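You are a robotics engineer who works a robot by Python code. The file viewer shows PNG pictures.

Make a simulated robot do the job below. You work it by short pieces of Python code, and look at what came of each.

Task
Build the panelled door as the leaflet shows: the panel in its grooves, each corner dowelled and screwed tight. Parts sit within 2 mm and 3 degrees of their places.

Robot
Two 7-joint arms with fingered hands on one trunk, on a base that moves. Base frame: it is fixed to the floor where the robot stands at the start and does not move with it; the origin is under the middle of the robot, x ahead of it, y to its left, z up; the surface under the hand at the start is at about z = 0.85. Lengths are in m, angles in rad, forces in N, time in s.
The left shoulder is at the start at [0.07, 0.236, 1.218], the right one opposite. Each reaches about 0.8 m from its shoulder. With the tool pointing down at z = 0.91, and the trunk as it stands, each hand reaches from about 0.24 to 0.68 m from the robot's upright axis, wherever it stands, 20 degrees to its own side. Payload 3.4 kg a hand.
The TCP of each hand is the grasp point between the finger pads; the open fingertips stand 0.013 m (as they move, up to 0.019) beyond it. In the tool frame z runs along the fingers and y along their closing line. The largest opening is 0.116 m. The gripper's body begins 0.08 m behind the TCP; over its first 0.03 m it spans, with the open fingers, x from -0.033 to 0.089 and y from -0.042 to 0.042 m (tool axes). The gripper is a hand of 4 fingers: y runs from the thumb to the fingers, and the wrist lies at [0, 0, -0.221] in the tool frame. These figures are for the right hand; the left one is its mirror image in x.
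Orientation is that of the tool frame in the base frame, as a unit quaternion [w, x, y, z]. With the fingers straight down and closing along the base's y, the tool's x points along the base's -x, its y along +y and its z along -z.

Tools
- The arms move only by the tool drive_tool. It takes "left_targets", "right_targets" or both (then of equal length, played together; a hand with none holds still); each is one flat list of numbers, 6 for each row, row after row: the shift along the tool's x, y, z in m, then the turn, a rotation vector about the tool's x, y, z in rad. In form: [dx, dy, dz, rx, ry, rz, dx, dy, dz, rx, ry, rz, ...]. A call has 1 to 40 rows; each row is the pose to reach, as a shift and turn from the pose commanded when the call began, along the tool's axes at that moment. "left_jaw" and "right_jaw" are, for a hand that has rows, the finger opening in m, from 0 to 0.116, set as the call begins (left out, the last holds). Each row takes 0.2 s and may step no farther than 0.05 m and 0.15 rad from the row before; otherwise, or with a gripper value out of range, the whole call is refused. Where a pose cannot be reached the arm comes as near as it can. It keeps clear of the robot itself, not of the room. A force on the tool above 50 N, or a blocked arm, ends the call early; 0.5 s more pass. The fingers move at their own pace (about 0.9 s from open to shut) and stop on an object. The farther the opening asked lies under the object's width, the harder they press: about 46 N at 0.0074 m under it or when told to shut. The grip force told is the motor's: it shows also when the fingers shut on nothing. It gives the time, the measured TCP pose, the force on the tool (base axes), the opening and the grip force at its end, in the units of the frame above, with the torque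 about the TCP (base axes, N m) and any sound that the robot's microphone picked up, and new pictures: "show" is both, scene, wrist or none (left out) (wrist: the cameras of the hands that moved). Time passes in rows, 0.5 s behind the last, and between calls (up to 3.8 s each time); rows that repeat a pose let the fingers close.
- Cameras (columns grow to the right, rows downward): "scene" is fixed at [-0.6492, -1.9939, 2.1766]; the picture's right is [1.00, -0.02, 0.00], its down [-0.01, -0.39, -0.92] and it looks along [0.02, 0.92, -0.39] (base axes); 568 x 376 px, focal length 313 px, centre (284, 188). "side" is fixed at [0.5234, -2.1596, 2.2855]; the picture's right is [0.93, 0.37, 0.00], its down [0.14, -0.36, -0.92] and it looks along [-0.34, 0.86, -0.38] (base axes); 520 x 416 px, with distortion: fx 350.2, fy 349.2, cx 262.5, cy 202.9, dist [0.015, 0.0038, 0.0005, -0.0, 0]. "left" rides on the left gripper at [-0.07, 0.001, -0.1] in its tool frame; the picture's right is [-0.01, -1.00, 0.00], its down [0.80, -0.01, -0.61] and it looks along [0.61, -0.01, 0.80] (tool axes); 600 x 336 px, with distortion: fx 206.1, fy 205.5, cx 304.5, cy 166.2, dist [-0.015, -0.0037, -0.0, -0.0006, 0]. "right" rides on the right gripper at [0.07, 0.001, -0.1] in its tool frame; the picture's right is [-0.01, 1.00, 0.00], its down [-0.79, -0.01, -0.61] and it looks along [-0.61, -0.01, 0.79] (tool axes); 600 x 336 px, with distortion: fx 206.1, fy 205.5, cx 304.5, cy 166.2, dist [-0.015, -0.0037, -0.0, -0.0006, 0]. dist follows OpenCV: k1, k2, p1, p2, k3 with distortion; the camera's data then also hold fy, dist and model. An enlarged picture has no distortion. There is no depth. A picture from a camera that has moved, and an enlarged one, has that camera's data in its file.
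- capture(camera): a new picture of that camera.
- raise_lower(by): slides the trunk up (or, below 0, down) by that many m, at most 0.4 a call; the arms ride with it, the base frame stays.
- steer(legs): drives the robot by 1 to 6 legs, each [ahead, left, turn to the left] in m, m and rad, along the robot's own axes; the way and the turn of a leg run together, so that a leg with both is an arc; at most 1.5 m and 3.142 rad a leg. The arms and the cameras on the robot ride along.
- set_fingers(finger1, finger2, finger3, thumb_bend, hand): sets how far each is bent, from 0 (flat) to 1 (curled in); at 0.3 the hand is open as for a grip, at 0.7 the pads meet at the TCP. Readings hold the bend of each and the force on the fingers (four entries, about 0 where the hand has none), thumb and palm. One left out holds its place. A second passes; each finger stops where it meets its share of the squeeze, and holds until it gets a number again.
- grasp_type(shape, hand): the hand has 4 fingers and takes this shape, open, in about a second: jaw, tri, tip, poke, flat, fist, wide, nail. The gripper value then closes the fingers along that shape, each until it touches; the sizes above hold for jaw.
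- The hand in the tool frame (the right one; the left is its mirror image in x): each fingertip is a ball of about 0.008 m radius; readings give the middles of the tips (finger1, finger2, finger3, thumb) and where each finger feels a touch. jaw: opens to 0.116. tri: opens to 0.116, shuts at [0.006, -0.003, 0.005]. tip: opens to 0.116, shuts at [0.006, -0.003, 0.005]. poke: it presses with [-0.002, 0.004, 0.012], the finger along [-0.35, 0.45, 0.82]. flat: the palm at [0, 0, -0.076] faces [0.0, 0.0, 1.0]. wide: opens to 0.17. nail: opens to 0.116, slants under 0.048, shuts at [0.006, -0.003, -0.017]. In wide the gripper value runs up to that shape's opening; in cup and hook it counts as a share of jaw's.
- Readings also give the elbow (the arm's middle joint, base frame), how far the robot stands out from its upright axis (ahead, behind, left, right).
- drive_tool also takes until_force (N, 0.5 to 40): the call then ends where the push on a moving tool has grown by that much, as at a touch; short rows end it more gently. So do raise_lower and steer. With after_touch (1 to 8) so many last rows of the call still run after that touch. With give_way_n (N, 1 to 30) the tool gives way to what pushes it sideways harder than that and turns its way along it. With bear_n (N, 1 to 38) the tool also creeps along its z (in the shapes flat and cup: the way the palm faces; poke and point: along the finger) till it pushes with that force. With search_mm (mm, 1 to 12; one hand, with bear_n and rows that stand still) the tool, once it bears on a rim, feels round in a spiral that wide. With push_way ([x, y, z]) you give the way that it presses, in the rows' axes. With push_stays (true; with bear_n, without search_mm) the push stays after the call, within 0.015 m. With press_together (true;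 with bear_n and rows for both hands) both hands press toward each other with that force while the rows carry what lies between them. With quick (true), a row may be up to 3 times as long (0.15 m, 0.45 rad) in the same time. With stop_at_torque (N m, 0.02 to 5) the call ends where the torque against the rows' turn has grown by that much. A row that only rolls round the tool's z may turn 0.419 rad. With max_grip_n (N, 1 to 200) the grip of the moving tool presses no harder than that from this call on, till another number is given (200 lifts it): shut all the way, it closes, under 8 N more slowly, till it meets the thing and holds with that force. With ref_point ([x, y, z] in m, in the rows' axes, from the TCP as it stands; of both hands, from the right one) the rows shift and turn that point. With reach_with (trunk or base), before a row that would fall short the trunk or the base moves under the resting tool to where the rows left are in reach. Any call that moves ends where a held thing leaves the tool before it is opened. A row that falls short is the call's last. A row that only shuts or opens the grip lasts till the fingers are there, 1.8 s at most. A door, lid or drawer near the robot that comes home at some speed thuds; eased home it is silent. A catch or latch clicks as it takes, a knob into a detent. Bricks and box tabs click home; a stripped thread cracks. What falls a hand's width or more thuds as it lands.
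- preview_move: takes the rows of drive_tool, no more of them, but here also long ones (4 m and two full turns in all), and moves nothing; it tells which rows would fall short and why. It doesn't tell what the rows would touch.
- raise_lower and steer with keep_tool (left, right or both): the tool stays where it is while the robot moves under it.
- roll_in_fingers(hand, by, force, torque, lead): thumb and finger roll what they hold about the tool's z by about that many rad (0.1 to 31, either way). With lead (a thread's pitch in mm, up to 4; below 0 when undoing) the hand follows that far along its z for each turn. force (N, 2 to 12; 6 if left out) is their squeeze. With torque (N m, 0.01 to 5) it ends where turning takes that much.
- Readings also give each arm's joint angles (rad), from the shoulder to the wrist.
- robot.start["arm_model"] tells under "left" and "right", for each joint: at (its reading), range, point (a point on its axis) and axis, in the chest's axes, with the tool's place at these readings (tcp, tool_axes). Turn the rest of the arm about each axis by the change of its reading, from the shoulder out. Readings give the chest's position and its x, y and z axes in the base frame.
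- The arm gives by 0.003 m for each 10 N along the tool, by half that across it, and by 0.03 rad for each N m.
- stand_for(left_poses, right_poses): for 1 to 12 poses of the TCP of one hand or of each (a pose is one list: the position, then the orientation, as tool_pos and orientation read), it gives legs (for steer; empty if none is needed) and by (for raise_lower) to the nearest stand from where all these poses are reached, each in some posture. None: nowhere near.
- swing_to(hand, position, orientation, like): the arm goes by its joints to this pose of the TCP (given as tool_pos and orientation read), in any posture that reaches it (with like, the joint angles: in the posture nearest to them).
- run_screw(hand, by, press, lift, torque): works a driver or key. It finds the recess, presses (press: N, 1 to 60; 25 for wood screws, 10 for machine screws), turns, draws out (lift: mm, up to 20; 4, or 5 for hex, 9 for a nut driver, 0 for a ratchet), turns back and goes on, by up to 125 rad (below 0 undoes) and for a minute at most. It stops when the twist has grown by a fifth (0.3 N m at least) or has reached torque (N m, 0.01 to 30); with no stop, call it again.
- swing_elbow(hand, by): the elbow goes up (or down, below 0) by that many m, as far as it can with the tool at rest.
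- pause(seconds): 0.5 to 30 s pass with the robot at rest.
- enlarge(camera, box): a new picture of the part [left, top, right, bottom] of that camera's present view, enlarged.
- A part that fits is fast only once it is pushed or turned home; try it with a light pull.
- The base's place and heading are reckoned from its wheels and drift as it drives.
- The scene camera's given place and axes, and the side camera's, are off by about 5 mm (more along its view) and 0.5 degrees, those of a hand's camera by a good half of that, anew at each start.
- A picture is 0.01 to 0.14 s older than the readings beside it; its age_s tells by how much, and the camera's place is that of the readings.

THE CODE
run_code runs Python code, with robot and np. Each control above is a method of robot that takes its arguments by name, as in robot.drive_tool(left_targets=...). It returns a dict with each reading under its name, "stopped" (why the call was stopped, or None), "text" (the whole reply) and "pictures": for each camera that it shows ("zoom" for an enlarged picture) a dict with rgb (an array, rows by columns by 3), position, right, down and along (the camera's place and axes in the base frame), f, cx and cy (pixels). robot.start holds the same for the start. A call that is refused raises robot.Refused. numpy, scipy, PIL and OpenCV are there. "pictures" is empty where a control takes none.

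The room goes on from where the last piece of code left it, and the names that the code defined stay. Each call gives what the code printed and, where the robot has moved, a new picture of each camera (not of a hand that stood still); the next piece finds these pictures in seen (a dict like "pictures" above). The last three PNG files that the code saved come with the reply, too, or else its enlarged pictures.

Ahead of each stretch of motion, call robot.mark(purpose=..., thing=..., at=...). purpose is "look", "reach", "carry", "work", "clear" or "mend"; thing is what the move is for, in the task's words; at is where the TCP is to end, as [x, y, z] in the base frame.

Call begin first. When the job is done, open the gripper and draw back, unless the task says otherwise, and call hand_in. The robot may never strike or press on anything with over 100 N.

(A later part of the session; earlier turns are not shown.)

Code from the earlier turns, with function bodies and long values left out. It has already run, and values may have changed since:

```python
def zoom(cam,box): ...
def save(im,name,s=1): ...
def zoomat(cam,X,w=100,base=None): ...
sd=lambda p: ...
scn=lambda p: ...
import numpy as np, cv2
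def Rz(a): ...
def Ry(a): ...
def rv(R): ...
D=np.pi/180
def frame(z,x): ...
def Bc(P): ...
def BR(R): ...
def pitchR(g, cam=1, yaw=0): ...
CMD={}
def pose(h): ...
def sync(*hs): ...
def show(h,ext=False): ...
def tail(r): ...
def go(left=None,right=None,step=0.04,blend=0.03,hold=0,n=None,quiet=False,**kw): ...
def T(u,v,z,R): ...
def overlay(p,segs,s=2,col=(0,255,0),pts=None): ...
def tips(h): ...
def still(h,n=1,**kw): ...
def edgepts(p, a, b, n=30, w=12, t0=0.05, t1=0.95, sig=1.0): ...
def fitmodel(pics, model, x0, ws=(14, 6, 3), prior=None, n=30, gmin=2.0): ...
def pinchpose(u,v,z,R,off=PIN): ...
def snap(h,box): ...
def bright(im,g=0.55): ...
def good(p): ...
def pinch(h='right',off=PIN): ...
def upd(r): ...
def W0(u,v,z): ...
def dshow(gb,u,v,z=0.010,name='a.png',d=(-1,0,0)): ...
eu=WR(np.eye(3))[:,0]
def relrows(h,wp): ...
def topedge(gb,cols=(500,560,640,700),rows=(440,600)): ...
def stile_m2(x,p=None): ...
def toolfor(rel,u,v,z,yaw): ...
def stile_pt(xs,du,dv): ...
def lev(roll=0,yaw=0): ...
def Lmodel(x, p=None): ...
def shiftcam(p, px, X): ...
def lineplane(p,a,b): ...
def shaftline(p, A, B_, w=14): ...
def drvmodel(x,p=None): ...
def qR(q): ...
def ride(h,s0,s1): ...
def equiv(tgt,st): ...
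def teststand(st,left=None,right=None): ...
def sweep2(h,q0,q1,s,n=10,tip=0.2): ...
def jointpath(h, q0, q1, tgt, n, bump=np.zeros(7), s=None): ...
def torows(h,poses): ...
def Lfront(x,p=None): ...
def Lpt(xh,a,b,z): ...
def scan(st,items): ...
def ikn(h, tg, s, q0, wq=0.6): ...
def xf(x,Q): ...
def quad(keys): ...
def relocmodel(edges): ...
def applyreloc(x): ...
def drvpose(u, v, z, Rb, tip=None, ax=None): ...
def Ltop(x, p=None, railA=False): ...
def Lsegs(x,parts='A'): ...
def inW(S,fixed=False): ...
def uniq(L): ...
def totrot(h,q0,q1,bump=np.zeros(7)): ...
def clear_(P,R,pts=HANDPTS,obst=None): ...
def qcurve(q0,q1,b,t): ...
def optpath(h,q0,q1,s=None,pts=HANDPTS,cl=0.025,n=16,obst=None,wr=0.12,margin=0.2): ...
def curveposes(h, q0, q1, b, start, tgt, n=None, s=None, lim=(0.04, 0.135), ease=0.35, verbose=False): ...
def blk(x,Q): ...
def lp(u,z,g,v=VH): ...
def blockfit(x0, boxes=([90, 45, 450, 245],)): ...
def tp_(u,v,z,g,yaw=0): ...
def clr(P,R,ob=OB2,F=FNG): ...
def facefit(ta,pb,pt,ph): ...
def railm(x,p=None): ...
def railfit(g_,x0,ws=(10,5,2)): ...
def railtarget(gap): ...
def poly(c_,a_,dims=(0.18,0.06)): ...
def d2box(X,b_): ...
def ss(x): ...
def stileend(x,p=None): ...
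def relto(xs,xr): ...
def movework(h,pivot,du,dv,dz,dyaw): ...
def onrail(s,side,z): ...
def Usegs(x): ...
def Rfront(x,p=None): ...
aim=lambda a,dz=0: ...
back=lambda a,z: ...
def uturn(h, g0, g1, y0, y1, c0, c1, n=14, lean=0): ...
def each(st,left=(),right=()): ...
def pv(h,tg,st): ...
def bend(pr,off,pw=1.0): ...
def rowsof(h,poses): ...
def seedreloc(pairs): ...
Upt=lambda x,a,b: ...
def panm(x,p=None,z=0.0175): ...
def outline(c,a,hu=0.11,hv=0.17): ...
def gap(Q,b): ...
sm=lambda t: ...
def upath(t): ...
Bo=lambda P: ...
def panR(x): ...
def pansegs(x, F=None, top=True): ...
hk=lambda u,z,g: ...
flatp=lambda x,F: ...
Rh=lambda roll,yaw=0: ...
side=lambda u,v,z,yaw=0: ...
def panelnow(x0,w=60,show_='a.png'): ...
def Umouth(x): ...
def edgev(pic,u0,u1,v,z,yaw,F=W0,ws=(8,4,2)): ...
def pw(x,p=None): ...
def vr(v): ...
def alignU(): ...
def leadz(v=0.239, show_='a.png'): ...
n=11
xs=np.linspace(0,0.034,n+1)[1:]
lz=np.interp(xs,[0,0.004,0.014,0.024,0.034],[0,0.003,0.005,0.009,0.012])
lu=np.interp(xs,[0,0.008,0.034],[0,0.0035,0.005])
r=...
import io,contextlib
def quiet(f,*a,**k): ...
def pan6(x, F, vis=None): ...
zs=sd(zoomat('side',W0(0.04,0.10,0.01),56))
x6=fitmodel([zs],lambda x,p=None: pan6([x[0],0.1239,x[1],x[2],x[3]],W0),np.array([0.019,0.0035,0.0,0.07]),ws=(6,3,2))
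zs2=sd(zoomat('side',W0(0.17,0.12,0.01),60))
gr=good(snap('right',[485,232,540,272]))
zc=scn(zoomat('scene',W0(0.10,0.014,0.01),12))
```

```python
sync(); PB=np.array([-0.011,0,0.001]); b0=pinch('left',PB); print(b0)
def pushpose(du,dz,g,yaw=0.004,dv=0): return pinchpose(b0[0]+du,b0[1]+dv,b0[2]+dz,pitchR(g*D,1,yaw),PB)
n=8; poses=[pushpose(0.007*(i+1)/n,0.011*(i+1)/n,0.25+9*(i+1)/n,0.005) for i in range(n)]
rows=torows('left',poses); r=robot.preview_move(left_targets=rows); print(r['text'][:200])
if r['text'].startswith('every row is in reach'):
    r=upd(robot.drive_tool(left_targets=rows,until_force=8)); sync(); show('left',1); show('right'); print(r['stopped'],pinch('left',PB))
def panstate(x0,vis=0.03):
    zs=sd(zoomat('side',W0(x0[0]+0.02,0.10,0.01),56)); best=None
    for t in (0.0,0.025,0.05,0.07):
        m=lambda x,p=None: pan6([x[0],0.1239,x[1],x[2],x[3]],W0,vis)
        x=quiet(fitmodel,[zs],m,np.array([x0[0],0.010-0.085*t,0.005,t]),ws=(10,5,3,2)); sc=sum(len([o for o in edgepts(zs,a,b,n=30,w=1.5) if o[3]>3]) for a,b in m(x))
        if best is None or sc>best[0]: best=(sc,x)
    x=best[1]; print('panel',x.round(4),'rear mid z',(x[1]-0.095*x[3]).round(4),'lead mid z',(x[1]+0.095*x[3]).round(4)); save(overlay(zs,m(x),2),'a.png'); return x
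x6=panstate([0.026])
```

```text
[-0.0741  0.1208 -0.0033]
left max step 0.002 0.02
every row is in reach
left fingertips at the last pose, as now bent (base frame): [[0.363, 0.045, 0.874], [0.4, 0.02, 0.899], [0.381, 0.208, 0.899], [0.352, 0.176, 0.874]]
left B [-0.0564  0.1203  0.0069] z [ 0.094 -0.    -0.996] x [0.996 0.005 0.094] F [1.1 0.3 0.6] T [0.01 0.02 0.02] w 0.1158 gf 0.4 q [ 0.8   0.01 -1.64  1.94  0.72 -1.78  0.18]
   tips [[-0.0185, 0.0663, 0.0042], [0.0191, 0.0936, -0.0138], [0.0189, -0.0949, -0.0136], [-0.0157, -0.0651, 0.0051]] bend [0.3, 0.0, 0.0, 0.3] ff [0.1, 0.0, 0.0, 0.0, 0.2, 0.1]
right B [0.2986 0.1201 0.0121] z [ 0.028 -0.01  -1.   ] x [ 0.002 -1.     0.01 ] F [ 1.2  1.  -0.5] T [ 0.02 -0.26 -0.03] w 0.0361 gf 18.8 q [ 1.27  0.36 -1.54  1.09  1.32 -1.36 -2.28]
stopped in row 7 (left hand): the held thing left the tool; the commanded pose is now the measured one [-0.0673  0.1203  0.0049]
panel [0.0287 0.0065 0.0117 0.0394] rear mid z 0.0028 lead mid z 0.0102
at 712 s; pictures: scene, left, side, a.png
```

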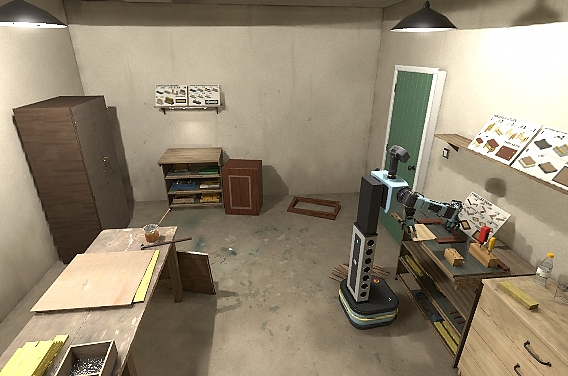

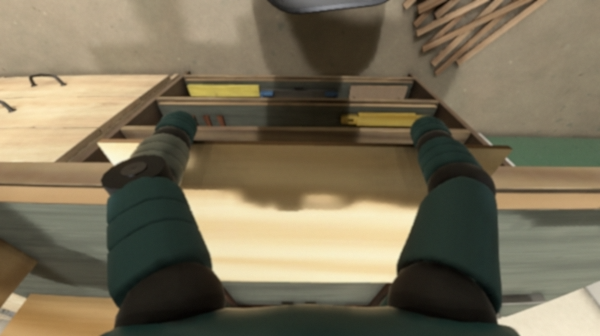

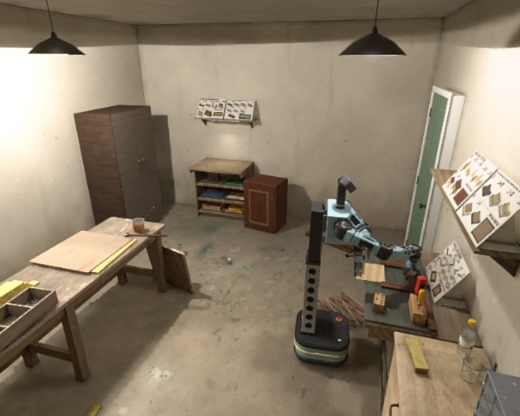

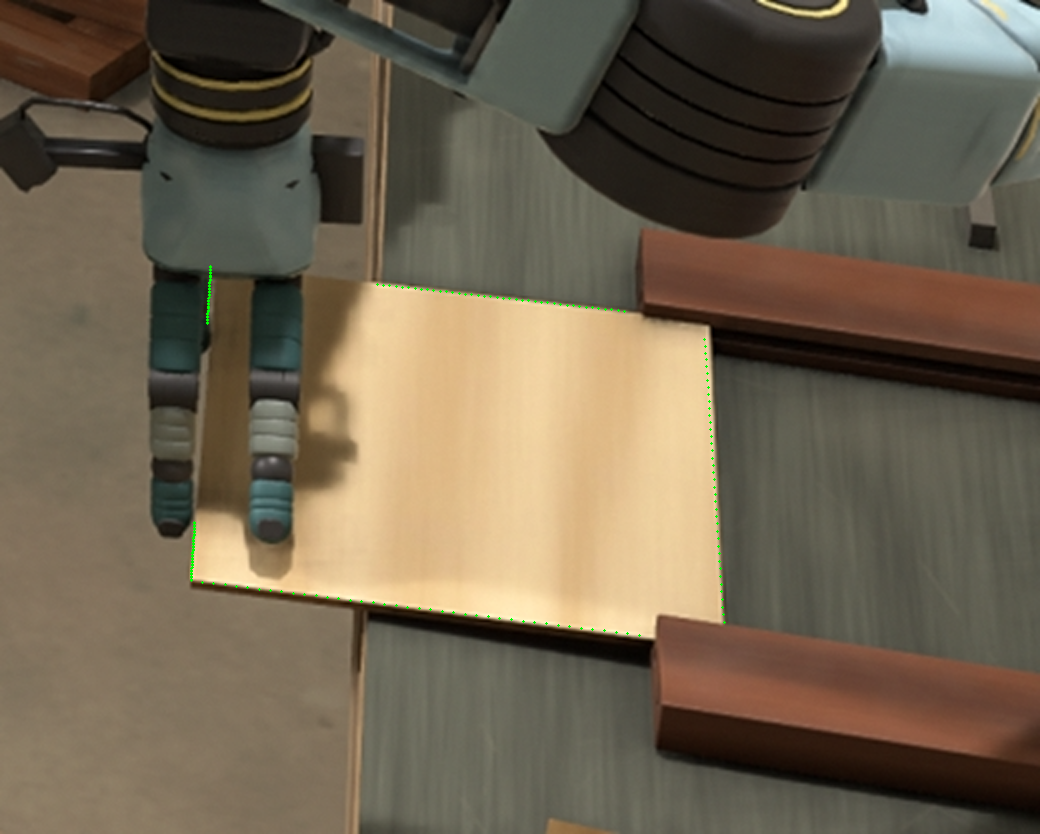

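```python
import inspect
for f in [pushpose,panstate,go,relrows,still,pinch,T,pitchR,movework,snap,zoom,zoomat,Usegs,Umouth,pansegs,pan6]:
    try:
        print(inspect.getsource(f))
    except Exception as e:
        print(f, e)
show()
```

```text
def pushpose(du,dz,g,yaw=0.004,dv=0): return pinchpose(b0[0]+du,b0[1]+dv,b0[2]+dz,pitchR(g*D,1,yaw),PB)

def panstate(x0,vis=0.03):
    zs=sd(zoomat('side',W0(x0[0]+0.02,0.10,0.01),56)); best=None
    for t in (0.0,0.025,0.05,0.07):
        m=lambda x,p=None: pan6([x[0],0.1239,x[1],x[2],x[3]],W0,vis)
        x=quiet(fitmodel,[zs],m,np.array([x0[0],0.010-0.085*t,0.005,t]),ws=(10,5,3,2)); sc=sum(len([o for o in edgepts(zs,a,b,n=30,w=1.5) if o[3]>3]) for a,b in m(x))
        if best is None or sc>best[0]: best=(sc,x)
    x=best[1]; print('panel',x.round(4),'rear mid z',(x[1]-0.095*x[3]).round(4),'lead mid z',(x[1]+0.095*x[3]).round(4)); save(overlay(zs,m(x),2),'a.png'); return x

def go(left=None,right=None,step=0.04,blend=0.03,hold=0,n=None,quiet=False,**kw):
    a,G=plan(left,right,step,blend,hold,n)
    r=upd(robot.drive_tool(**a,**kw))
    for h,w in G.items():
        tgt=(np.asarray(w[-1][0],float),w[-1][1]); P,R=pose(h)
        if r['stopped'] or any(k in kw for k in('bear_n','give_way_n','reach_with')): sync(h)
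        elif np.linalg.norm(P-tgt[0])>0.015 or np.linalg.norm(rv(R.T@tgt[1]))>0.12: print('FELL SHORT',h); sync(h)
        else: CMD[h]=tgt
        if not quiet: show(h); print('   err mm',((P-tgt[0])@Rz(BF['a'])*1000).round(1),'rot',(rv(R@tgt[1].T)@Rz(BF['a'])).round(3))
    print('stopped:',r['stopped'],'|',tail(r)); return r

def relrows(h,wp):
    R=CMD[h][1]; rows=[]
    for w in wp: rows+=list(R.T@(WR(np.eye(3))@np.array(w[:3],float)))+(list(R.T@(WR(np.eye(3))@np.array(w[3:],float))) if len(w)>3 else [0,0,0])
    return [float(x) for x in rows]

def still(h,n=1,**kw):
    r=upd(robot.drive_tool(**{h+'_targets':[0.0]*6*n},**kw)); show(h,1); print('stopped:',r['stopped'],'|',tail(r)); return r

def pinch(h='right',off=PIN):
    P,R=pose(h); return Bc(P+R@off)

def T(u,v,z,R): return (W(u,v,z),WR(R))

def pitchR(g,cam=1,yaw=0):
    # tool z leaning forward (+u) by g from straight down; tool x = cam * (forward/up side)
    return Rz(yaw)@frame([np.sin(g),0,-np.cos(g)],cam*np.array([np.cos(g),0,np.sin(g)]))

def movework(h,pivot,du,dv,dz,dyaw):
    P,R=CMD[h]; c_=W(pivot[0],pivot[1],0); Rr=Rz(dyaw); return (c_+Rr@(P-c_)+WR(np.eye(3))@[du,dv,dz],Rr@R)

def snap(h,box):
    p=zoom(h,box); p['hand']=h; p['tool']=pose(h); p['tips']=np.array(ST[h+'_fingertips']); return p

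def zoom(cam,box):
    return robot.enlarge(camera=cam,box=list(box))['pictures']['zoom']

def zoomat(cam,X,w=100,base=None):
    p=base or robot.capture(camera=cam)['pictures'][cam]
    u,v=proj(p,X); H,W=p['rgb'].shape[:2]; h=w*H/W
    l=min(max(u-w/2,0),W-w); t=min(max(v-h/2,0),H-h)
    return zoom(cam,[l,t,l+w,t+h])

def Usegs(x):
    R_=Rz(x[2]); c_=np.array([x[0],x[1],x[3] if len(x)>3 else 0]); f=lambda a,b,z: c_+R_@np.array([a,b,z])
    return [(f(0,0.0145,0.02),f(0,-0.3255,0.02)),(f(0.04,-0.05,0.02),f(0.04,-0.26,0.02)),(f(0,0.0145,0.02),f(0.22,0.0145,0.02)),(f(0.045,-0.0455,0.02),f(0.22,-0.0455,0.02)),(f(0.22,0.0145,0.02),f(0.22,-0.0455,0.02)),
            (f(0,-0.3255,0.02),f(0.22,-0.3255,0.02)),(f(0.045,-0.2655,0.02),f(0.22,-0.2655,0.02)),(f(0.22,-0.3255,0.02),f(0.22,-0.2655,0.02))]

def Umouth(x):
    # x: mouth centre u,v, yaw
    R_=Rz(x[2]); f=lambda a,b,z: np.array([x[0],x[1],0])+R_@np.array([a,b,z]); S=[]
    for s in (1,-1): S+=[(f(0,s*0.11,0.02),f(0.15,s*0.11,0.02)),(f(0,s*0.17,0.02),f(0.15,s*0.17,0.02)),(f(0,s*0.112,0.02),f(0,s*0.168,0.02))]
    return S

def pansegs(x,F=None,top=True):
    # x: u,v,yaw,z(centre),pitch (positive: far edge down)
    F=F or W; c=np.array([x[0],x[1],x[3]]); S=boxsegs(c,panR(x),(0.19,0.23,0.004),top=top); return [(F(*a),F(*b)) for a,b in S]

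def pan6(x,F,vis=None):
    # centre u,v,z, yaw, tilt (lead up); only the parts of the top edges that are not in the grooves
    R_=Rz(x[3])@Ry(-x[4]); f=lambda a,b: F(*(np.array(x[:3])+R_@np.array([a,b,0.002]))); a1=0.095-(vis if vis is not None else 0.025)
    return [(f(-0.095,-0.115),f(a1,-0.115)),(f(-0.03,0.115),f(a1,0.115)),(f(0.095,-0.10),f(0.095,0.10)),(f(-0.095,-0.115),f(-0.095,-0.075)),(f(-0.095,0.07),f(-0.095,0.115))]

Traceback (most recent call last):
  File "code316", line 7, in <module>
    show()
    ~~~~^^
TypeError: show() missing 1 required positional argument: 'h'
at 712 s; pictures: none, as the robot has not moved
```

```python
show('left'); show('right')
zs=zoomat('side',W0(0.12,0.12,0.02),110)
zc=zoomat('scene',W0(0.12,0.12,0.02),110)
save(zs['rgb'],'a.png'); save(zc['rgb'],'b.png')
```

```text
left B [-0.0564  0.1203  0.0069] z [ 0.094 -0.    -0.996] x [0.996 0.005 0.094] F [1.1 0.3 0.6] T [0.01 0.02 0.02] w 0.1158 gf 0.4 q [ 0.8   0.01 -1.64  1.94  0.72 -1.78  0.18]
right B [0.2986 0.1201 0.0121] z [ 0.028 -0.01  -1.   ] x [ 0.002 -1.     0.01 ] F [ 1.2  1.  -0.5] T [ 0.02 -0.26 -0.03] w 0.0361 gf 18.8 q [ 1.27  0.36 -1.54  1.09  1.32 -1.36 -2.28]
at 712 s; pictures: a.png, b.png
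```

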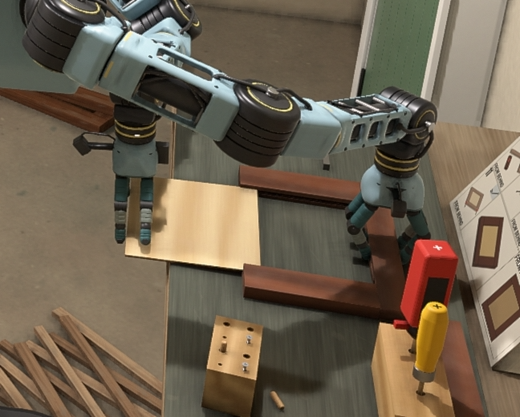

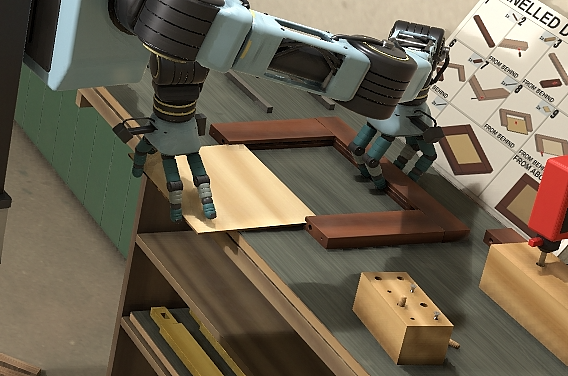

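```python
show('left',1); show('right',1)
sync(); b0=pinch('left',PB); print(b0,[Bc(t) for t in tips('left')])
robot.mark(purpose='work',thing='panel',at=[float(x) for x in pushpose(0,0.0037,6.5)[0]])
L=[pushpose(0,0.0016,5.8),pushpose(0,0.0028,6.2),pushpose(0,0.0037,6.5)]
Rr=[movework('right',(0.3,0.12),du,0,dz,0) for du,dz in ((-0.008,0.0004),(-0.016,0.0008),(-0.024,0.001))]
a={}
def tr(h,poses):
    P0,R0=CMD[h]; out=[]
    for P,R in poses: out+=list(R0.T@(P-P0))+list(rv(R0.T@R))
    return [float(x) for x in out]
r=upd(robot.drive_tool(left_targets=tr('left',L),right_targets=tr('right',Rr),until_force=9))
print(r['stopped'],tail(r)); show('left',1); show('right')
if r['stopped']: sync()
else: CMD['left']=L[-1]; CMD['right']=Rr[-1]
x=panstate([0.0287],0.05)
```

```text
left B [-0.0564  0.1203  0.0069] z [ 0.094 -0.    -0.996] x [0.996 0.005 0.094] F [1.1 0.3 0.6] T [0.01 0.02 0.02] w 0.1158 gf 0.4 q [ 0.8   0.01 -1.64  1.94  0.72 -1.78  0.18]
   tips [[-0.0185, 0.0663, 0.0042], [0.0191, 0.0936, -0.0138], [0.0189, -0.0949, -0.0136], [-0.0157, -0.0651, 0.0051]] bend [0.3, 0.0, 0.0, 0.3] ff [0.1, 0.0, 0.0, 0.0, 0.2, 0.1]
right B [0.2986 0.1201 0.0121] z [ 0.028 -0.01  -1.   ] x [ 0.002 -1.     0.01 ] F [ 1.2  1.  -0.5] T [ 0.02 -0.26 -0.03] w 0.0361 gf 18.8 q [ 1.27  0.36 -1.54  1.09  1.32 -1.36 -2.28]
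   tips [[0.0188, 0.0231, 0.0042], [-0.0195, 0.0226, 0.0041], [-0.0198, -0.0253, 0.0043], [0.0185, -0.0254, 0.0041]] bend [0.6, 0.6, 0.59, 0.57] ff [16.4, 16.2, 16.3, 0.0, 15.0, 0.1]
[-0.0673  0.1203  0.0049] [array([-0.0741,  0.0539,  0.001 ]), array([-0.0382,  0.0268,  0.0225]), array([-0.0393,  0.2153,  0.0221]), array([-0.0719,  0.1854,  0.0003])]
None left joints allow a turn about the tool's z of: [3.491, -3.491] | right joints allow a turn about the tool's z of: [5.76, -0.698] | stops so far: 1, the hardest at 51 N
left B [-0.0582  0.1209  0.0087] z [ 0.106 -0.003 -0.994] x [0.994 0.001 0.106] F [-1.1  0.3  0.3] T [ 0.02 -0.01  0.05] w 0.1166 gf 0.3 q [ 0.81  0.01 -1.65  1.95  0.71 -1.79  0.19]
   tips [[-0.019, 0.0652, 0.0049], [0.0191, 0.0936, -0.0138], [0.0189, -0.0949, -0.0136], [-0.0165, -0.066, 0.0045]] bend [0.3, 0.0, 0.0, 0.3] ff [0.3, 0.1, 0.0, 0.1, 0.9, 0.0]
right B [0.2745 0.1168 0.0132] z [ 0.027 -0.008 -1.   ] x [ 0.002 -1.     0.008] F [ 1.5  0.5 -0.2] T [-0.02 -0.31 -0.09] w 0.0361 gf 17.8 q [ 1.26  0.44 -1.54  1.25  1.3  -1.38 -2.19]
panel [0.027  0.0086 0.0019 0.0253] rear mid z 0.0061 lead mid z 0.011
at 713 s; pictures: scene, right, left, side, a.png
```

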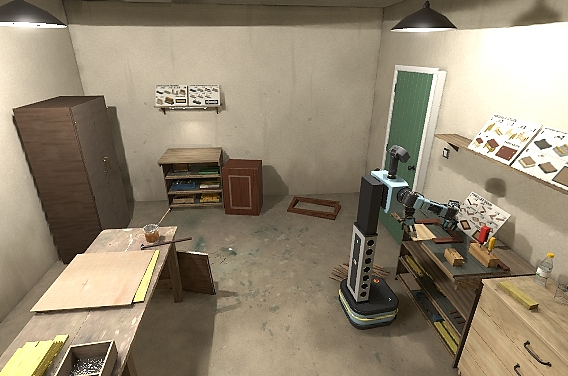

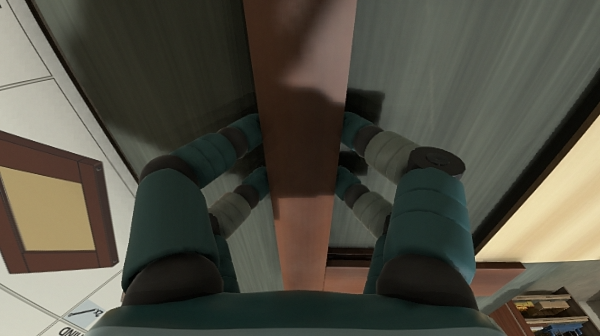

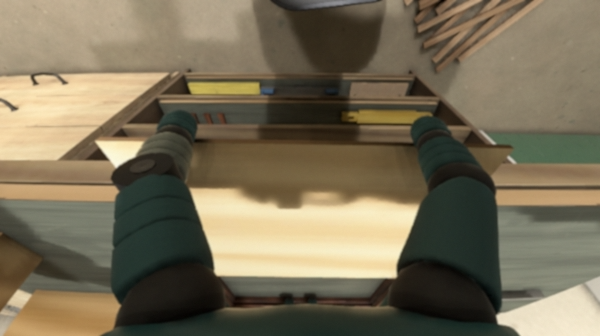

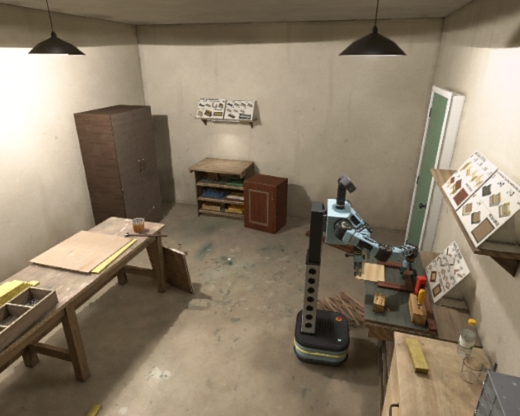

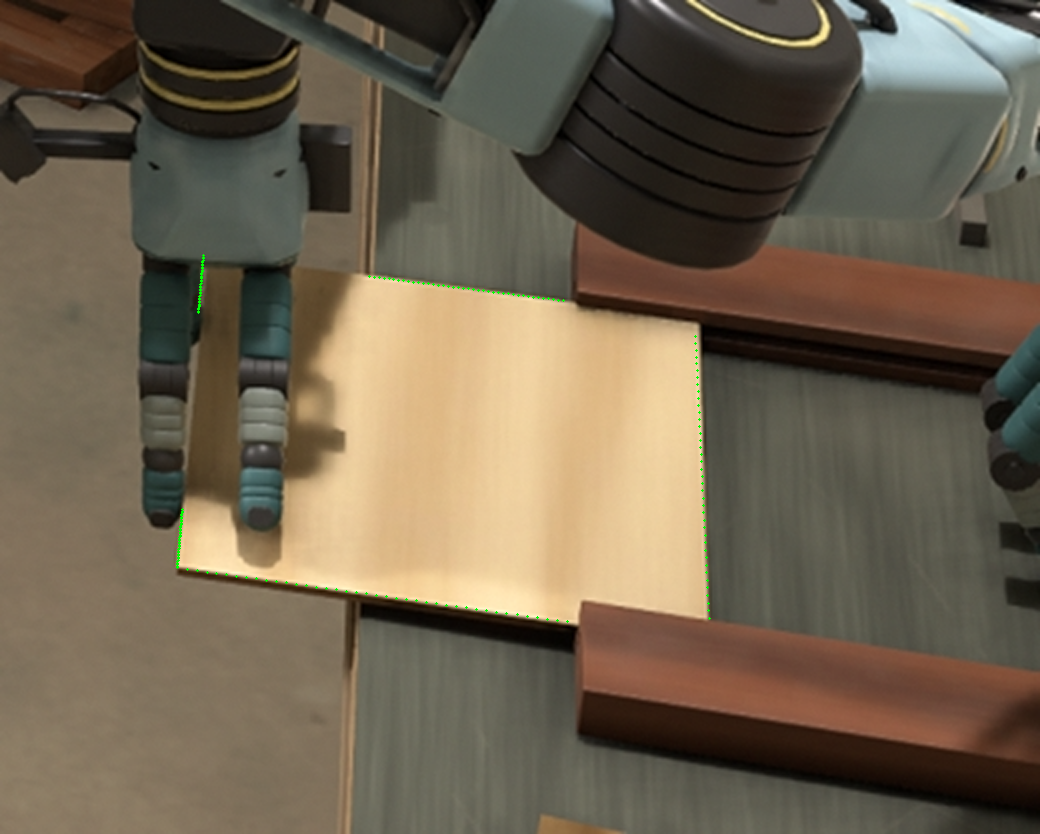

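```python
b0=pinch('left',PB); print(b0,[Bc(t) for t in tips('left')])
zs=sd(zoomat('side',W0(0.15,0.12,0.02),90))
xm=quiet(fitmodel,[zs],lambda x,p=None: inW(Umouth(x),True),np.array([0.075,0.122,0.006]),ws=(8,4,2)); print('mouth',xm.round(4))
bz=0.0126-b0[2]
L=[pushpose(du,bz*f,6.3) for du,f in ((0.012,0.22),(0.025,0.45),(0.05,0.9),(0.075,1),(0.1,1))]
pr=robot.preview_move(left_targets=tr('left',L)); print(pr['text'][:600])
```

```text
[-0.069   0.1209  0.0065] [array([-0.0765,  0.0557,  0.002 ]), array([-0.0406,  0.0274,  0.0247]), array([-0.0409,  0.2159,  0.0239]), array([-0.0742,  0.1869,  0.0023])]
mouth [0.0746 0.1228 0.0073]
every row is in reach
left fingertips at the last pose, as now bent (base frame): [[0.457, 0.054, 0.877], [0.496, 0.03, 0.9], [0.477, 0.218, 0.9], [0.446, 0.185, 0.877]]
at 713 s; pictures: scene, side, 1363_zoom.png
```

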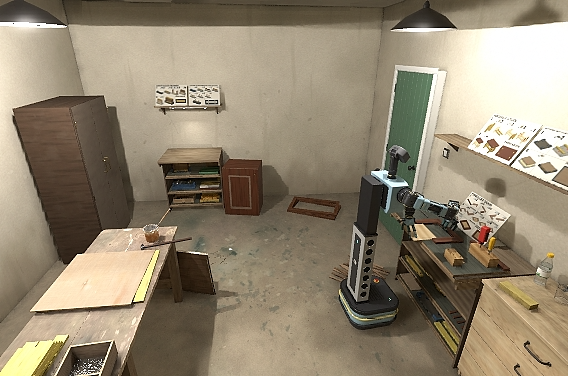

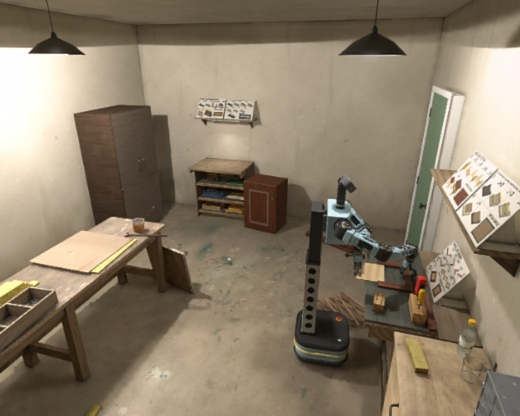

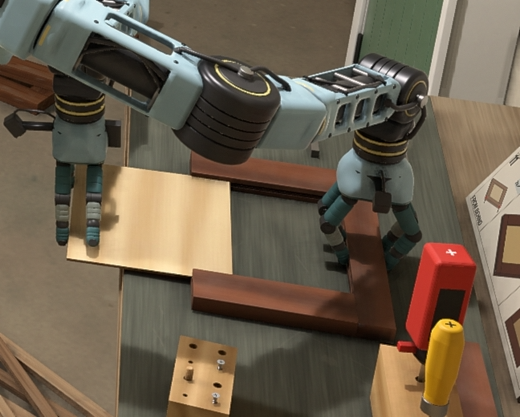

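```python
robot.mark(purpose='work',thing='panel',at=[float(x) for x in L[-1][0]])
r=upd(robot.drive_tool(left_targets=tr('left',L),until_force=9))
print(r['stopped'],tail(r)); show('left',1); show('right')
if r['stopped']: sync('left')
else: CMD['left']=L[-1]
print(pinch('left',PB),[Bc(t) for t in tips('left')])
save(zoomat('side',W0(0.15,0.12,0.02),80),'a.png',2)
```

```text
None left joints allow a turn about the tool's z of: [3.142, -2.269] | stops so far: 1, the hardest at 51 N
left B [0.0416 0.1218 0.0128] z [ 0.104 -0.003 -0.995] x [ 0.995 -0.001  0.104] F [-1.7 -1.2  2.2] T [0.07 0.01 0.07] w 0.1162 gf 1.1 q [ 0.91  0.01 -1.51  1.72  0.81 -1.7  -0.05]
   tips [[-0.0189, 0.0654, 0.0045], [0.0191, 0.0936, -0.0138], [0.0189, -0.0949, -0.0136], [-0.0165, -0.066, 0.0045]] bend [0.3, 0.0, 0.0, 0.3] ff [0.6, 0.0, 0.1, 0.0, 1.9, 0.0]
right B [0.2739 0.1185 0.0128] z [ 0.025 -0.007 -1.   ] x [ 0.002 -1.     0.007] F [ 1.8 -0.3 -0.6] T [ 0.03 -0.25 -0.05] w 0.0357 gf 18.0 q [ 1.26  0.43 -1.54  1.25  1.3  -1.38 -2.19]
[0.0308 0.1218 0.0107] [array([0.0232, 0.0564, 0.0066]), array([0.059 , 0.0283, 0.0288]), array([0.0591, 0.2168, 0.028 ]), array([0.0257, 0.1878, 0.0064])]
at 718 s; pictures: scene, left, side, a.png
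```

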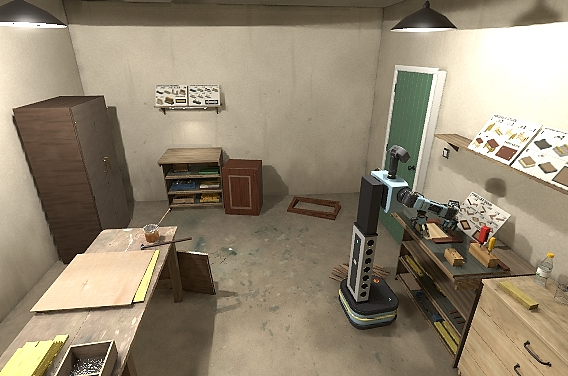

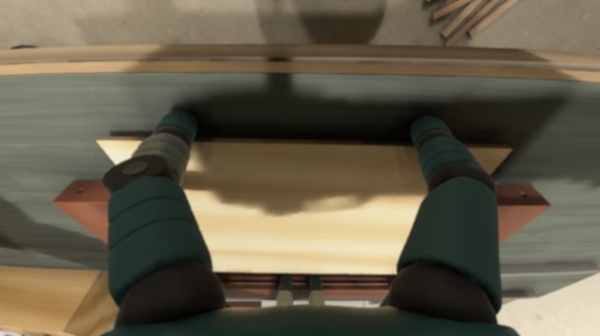

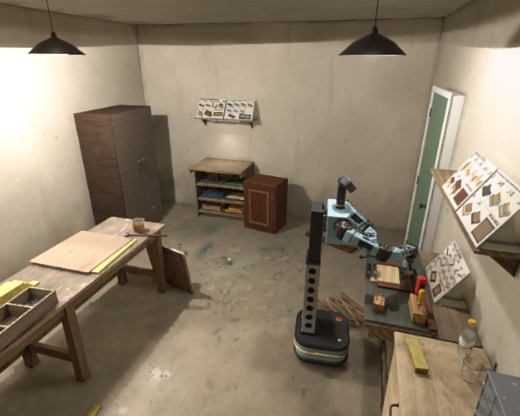

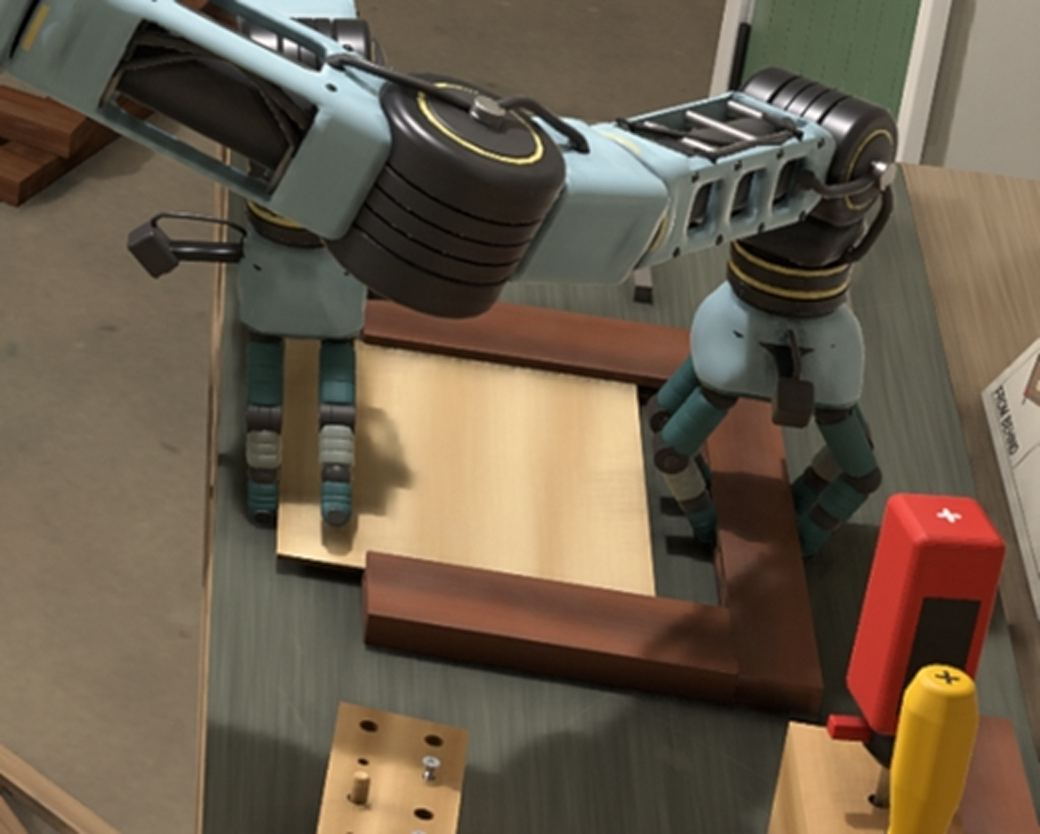

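```python
Rb=Ry(13*D)@BR(pose('right')[1]); Rb=Ry(13*D)@frame([0,0,-1],[0.007,-1,0])
OB=np.array([0,-0.038,0.005])
p1=pinchpose(0.311,0.119,0.011,Ry(6*D)@frame([0,0,-1],[0.007,-1,0]),OB)
p2=pinchpose(0.3025,0.119,0.0115,Rb,OB)
for p in (p1,p2): print(Bc(p[0]),Bc(p[0]+p[1]@np.array([0,0.038,0.005])))
pr=robot.preview_move(right_targets=tr('right',[p1,p2])); print(pr['text'][:400])
```

```text
[0.2737 0.1187 0.0199] [0.2354 0.1185 0.0189]
[0.2666 0.1187 0.0249] [0.2284 0.1185 0.0286]
every row is in reach
right fingertips at the last pose, as now bent (base frame): [[0.673, 0.12, 0.898], [0.669, 0.157, 0.898], [0.715, 0.162, 0.887], [0.718, 0.124, 0.887]]
at 718 s; pictures: scene, side
```

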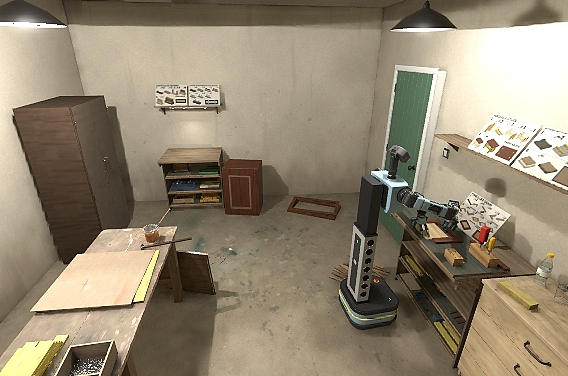

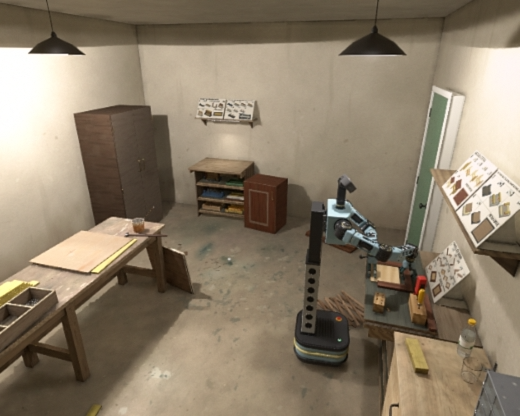

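```python
robot.mark(purpose='reach',thing='stile (to back it)',at=[float(x) for x in p2[0]])
r=upd(robot.drive_tool(right_targets=tr('right',[CMD['right'],p1,p2]),right_jaw=0.06)); CMD['right']=p2
print(r['stopped'],tail(r)); show('right',1); print([Bc(t) for t in tips('right')])
tb=[Bc(t) for t in tips('right')]
if not r['stopped'] and min(tb[0][2],tb[1][2])>0.023:
    sync('left'); b0=pinch('left',PB)
    L=[pushpose(du,0.002,6.3,yaw=0.007) for du in (0.015,0.03,0.046)]
    robot.mark(purpose='work',thing='panel',at=[float(x) for x in L[-1][0]])
    r=upd(robot.drive_tool(left_targets=tr('left',L),until_force=8))
    print(r['stopped'],tail(r)); show('left',1); show('right',1)
    if r['stopped']: sync('left')
    else: CMD['left']=L[-1]
    print(pinch('left',PB),[Bc(t) for t in tips('left')])
save(zoomat('side',W0(0.15,0.12,0.02),80),'a.png',2)
```

```text
None right joints allow a turn about the tool's z of: [5.411, -0.524] | stops so far: 1, the hardest at 51 N
right B [0.2654 0.119  0.0266] z [-0.235  0.    -0.972] x [ 0.011 -1.    -0.003] F [ 0.3 -0.5  0.8] T [0.02 0.03 0.01] w 0.0597 gf 0.0 q [ 1.27  0.28 -1.48  0.9   1.49 -1.57 -2.42]
   tips [[0.0196, 0.0378, 0.0048], [-0.0192, 0.0366, 0.0037], [-0.0189, -0.0378, 0.0058], [0.0194, -0.0381, 0.0044]] bend [0.5, 0.5, 0.49, 0.49] ff [0.0, 0.1, 0.2, 0.1, 0.0, 0.1]
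[array([0.2277, 0.099 , 0.0308]), array([0.2287, 0.1378, 0.0317]), array([0.3005, 0.1383, 0.0121]), array([0.3016, 0.1   , 0.0133])]
stopped in row 2 (left hand): the held thing left the tool; the commanded pose is now the measured one left joints allow a turn about the tool's z of: [3.142, -2.269] | stops so far: 1, the hardest at 51 N | stopped in row 2 (left hand): the held thing left the tool; the commanded pose is now the measured one
left B [0.0493 0.121  0.014 ] z [ 0.106 -0.001 -0.994] x [0.994 0.007 0.106] F [0.2 0.1 0.3] T [0.02 0.02 0.02] w 0.1161 gf 0.0 q [ 0.92  0.01 -1.5   1.7   0.81 -1.69 -0.07]
   tips [[-0.0183, 0.0665, 0.0043], [0.0191, 0.0936, -0.0138], [0.0189, -0.0949, -0.0136], [-0.0164, -0.0649, 0.0054]] bend [0.3, 0.0, 0.0, 0.3] ff [0.1, 0.0, 0.0, 0.0, 0.0, 0.0]
right B [0.2654 0.1189 0.0265] z [-0.232 -0.002 -0.973] x [ 0.01 -1.    0.  ] F [0.5 0.6 0.1] T [-0.01 -0.01  0.02] w 0.0597 gf 0.0 q [ 1.27  0.28 -1.48  0.9   1.49 -1.57 -2.42]
   tips [[0.0196, 0.0378, 0.0048], [-0.0192, 0.0366, 0.0037], [-0.0189, -0.0378, 0.0058], [0.0194, -0.0381, 0.0044]] bend [0.5, 0.5, 0.49, 0.49] ff [0.0, 0.0, 0.3, 0.1, 0.0, 0.0]
[0.0385 0.1209 0.0118] [array([0.0321, 0.0543, 0.0079]), array([0.0675, 0.0275, 0.0299]), array([0.066 , 0.216 , 0.0294]), array([0.0332, 0.1858, 0.0068])]
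at 721 s; pictures: scene, right, left, side, a.png
```

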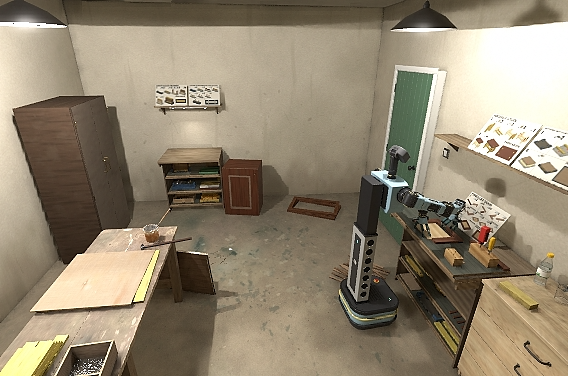

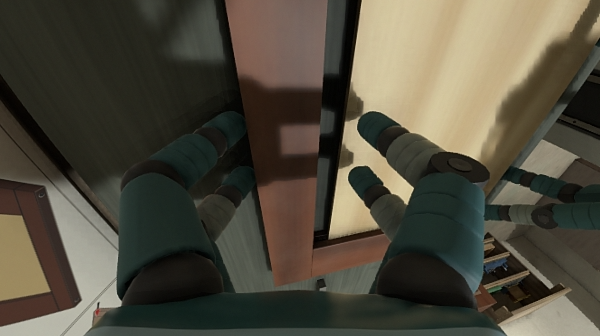

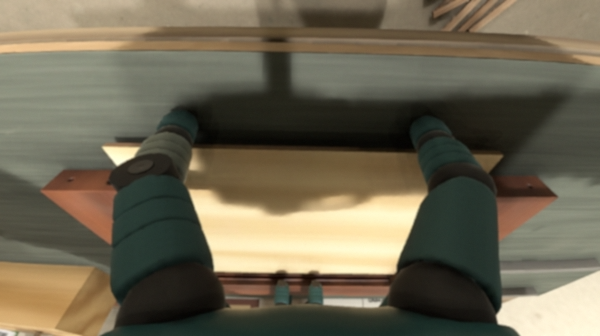

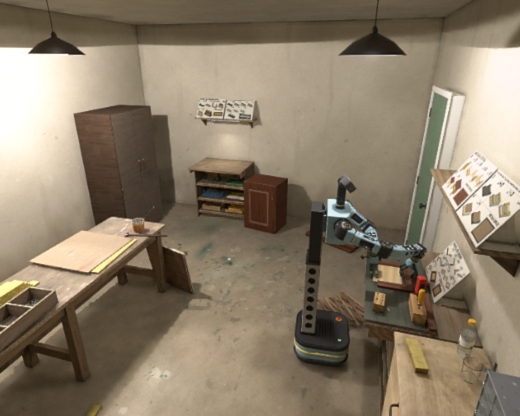

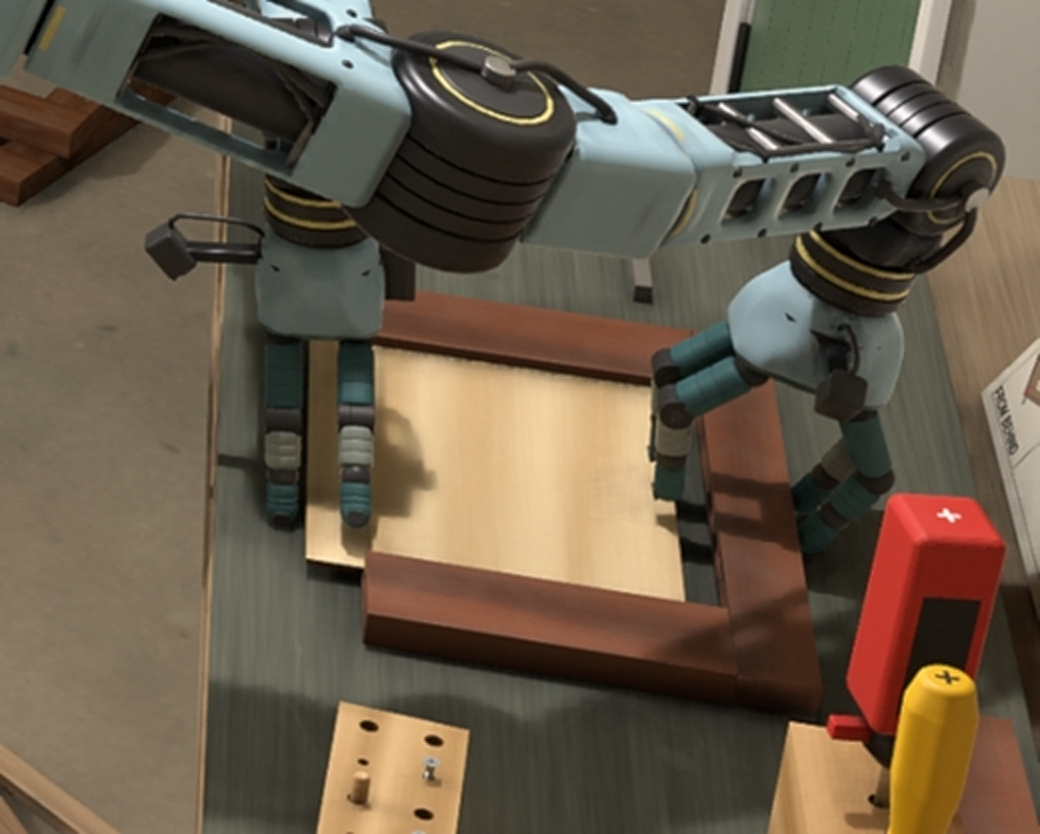

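```python
b0=pinch('left',PB)
L=[pushpose(du,0.001,6.3,yaw=0.007) for du in (0.013,0.026,0.039)]
robot.mark(purpose='work',thing='panel',at=[float(x) for x in L[-1][0]])
r=upd(robot.drive_tool(left_targets=tr('left',L),until_force=8))
print(r['stopped'],tail(r)); show('left',1); show('right',1)
if r['stopped']: sync('left')
else: CMD['left']=L[-1]
print(pinch('left',PB),[Bc(t) for t in tips('left')])
save(zoomat('side',W0(0.15,0.12,0.02),80),'a.png',2)
```

```text
stopped in row 3 (left hand): the force on the tool changed by as much as was asked; the commanded pose now lies on the row's line, as far along as the tool got left joints allow a turn about the tool's z of: [2.967, -2.443] | stops so far: 1, the hardest at 51 N | stopped in row 3 (left hand): the force on the tool changed by as much as was asked; the commanded pose now lies on the row's line, as far along as the tool got
left B [0.0843 0.1203 0.0159] z [ 0.098 -0.005 -0.995] x [0.995 0.001 0.098] F [-12.   -0.    0.6] T [ 0.05  0.06 -0.08] w 0.1165 gf 6.1 q [ 0.95 -0.02 -1.46  1.58  0.85 -1.66 -0.17]
   tips [[-0.0183, 0.0665, 0.0043], [0.0191, 0.0936, -0.0138], [0.0189, -0.0949, -0.0136], [-0.018, -0.0647, 0.0046]] bend [0.3, 0.0, 0.0, 0.3] ff [6.8, 0.1, 0.0, 0.0, 5.6, 0.1]
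right B [0.2715 0.1179 0.0264] z [-0.222  0.001 -0.975] x [ 0.011 -1.    -0.004] F [13.7 -0.1 -0.5] T [-0.01 -0.01  0.02] w 0.0414 gf 10.9 q [ 1.27  0.27 -1.48  0.89  1.49 -1.57 -2.43]
   tips [[0.0192, 0.0139, 0.001], [-0.0194, 0.0135, 0.0005], [-0.0192, -0.0323, 0.0043], [0.0199, -0.031, 0.004]] bend [0.67, 0.67, 0.54, 0.53] ff [1.2, 1.0, 7.4, 0.0, 7.4, 0.0]
[0.0735 0.1203 0.0138] [array([0.0666, 0.0537, 0.0102]), array([0.1021, 0.0268, 0.0319]), array([0.1018, 0.2153, 0.0308]), array([0.0668, 0.1849, 0.0093])]
at 724 s; pictures: scene, right, left, side, a.png
```

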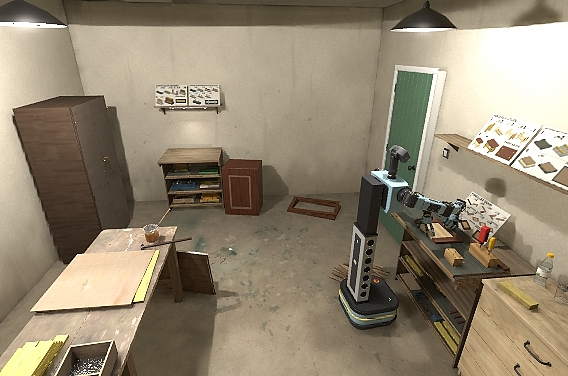

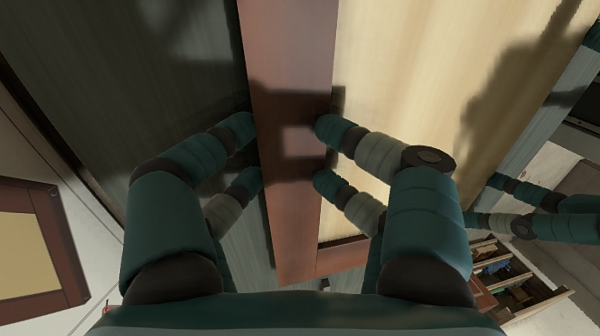

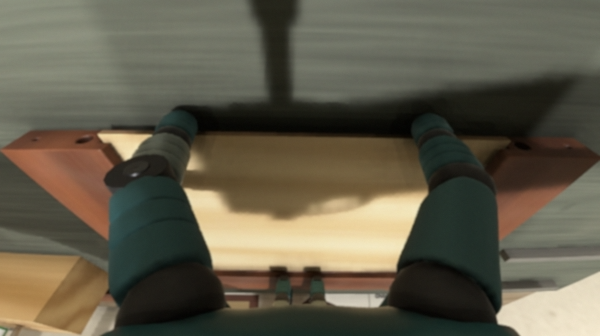

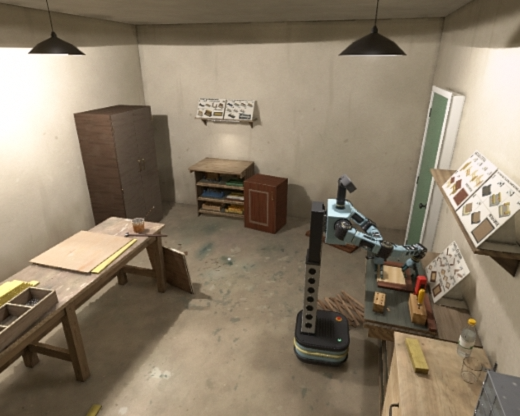

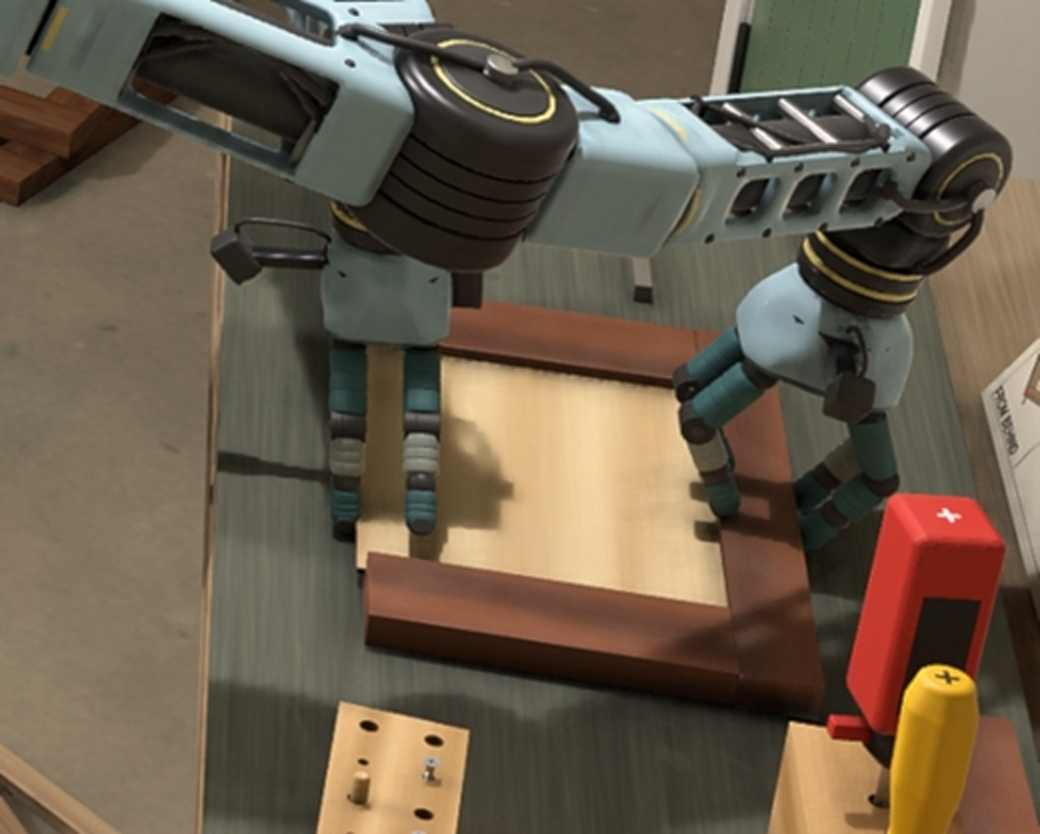

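```python
z1=sd(zoomat('side',W0(0.075,0.0,0.01),26)); 
z2=zoom('left',[0,100,140,180]); z3=zoom('left',[460,100,600,180])
xm=quiet(fitmodel,[sd(zoomat('side',W0(0.15,0.12,0.02),90))],lambda x,p=None: inW(Umouth(x),True),np.array([0.076,0.122,0.006]),ws=(8,4,2)); print('mouth',xm.round(4))
S=inW(Umouth(xm),True)+[(W0(xm[0]-0.005,0.0085,0.0115),W0(xm[0]-0.005,0.05,0.0115))]
save(overlay(z1,S,2),'a.png'); save(bright(z2['rgb']) if False else z2['rgb'],'b.png',2); save(z3['rgb'],'c.png',2)
```

```text
mouth [0.0746 0.1232 0.003 ]
at 724 s; pictures: a.png, b.png, c.png
```

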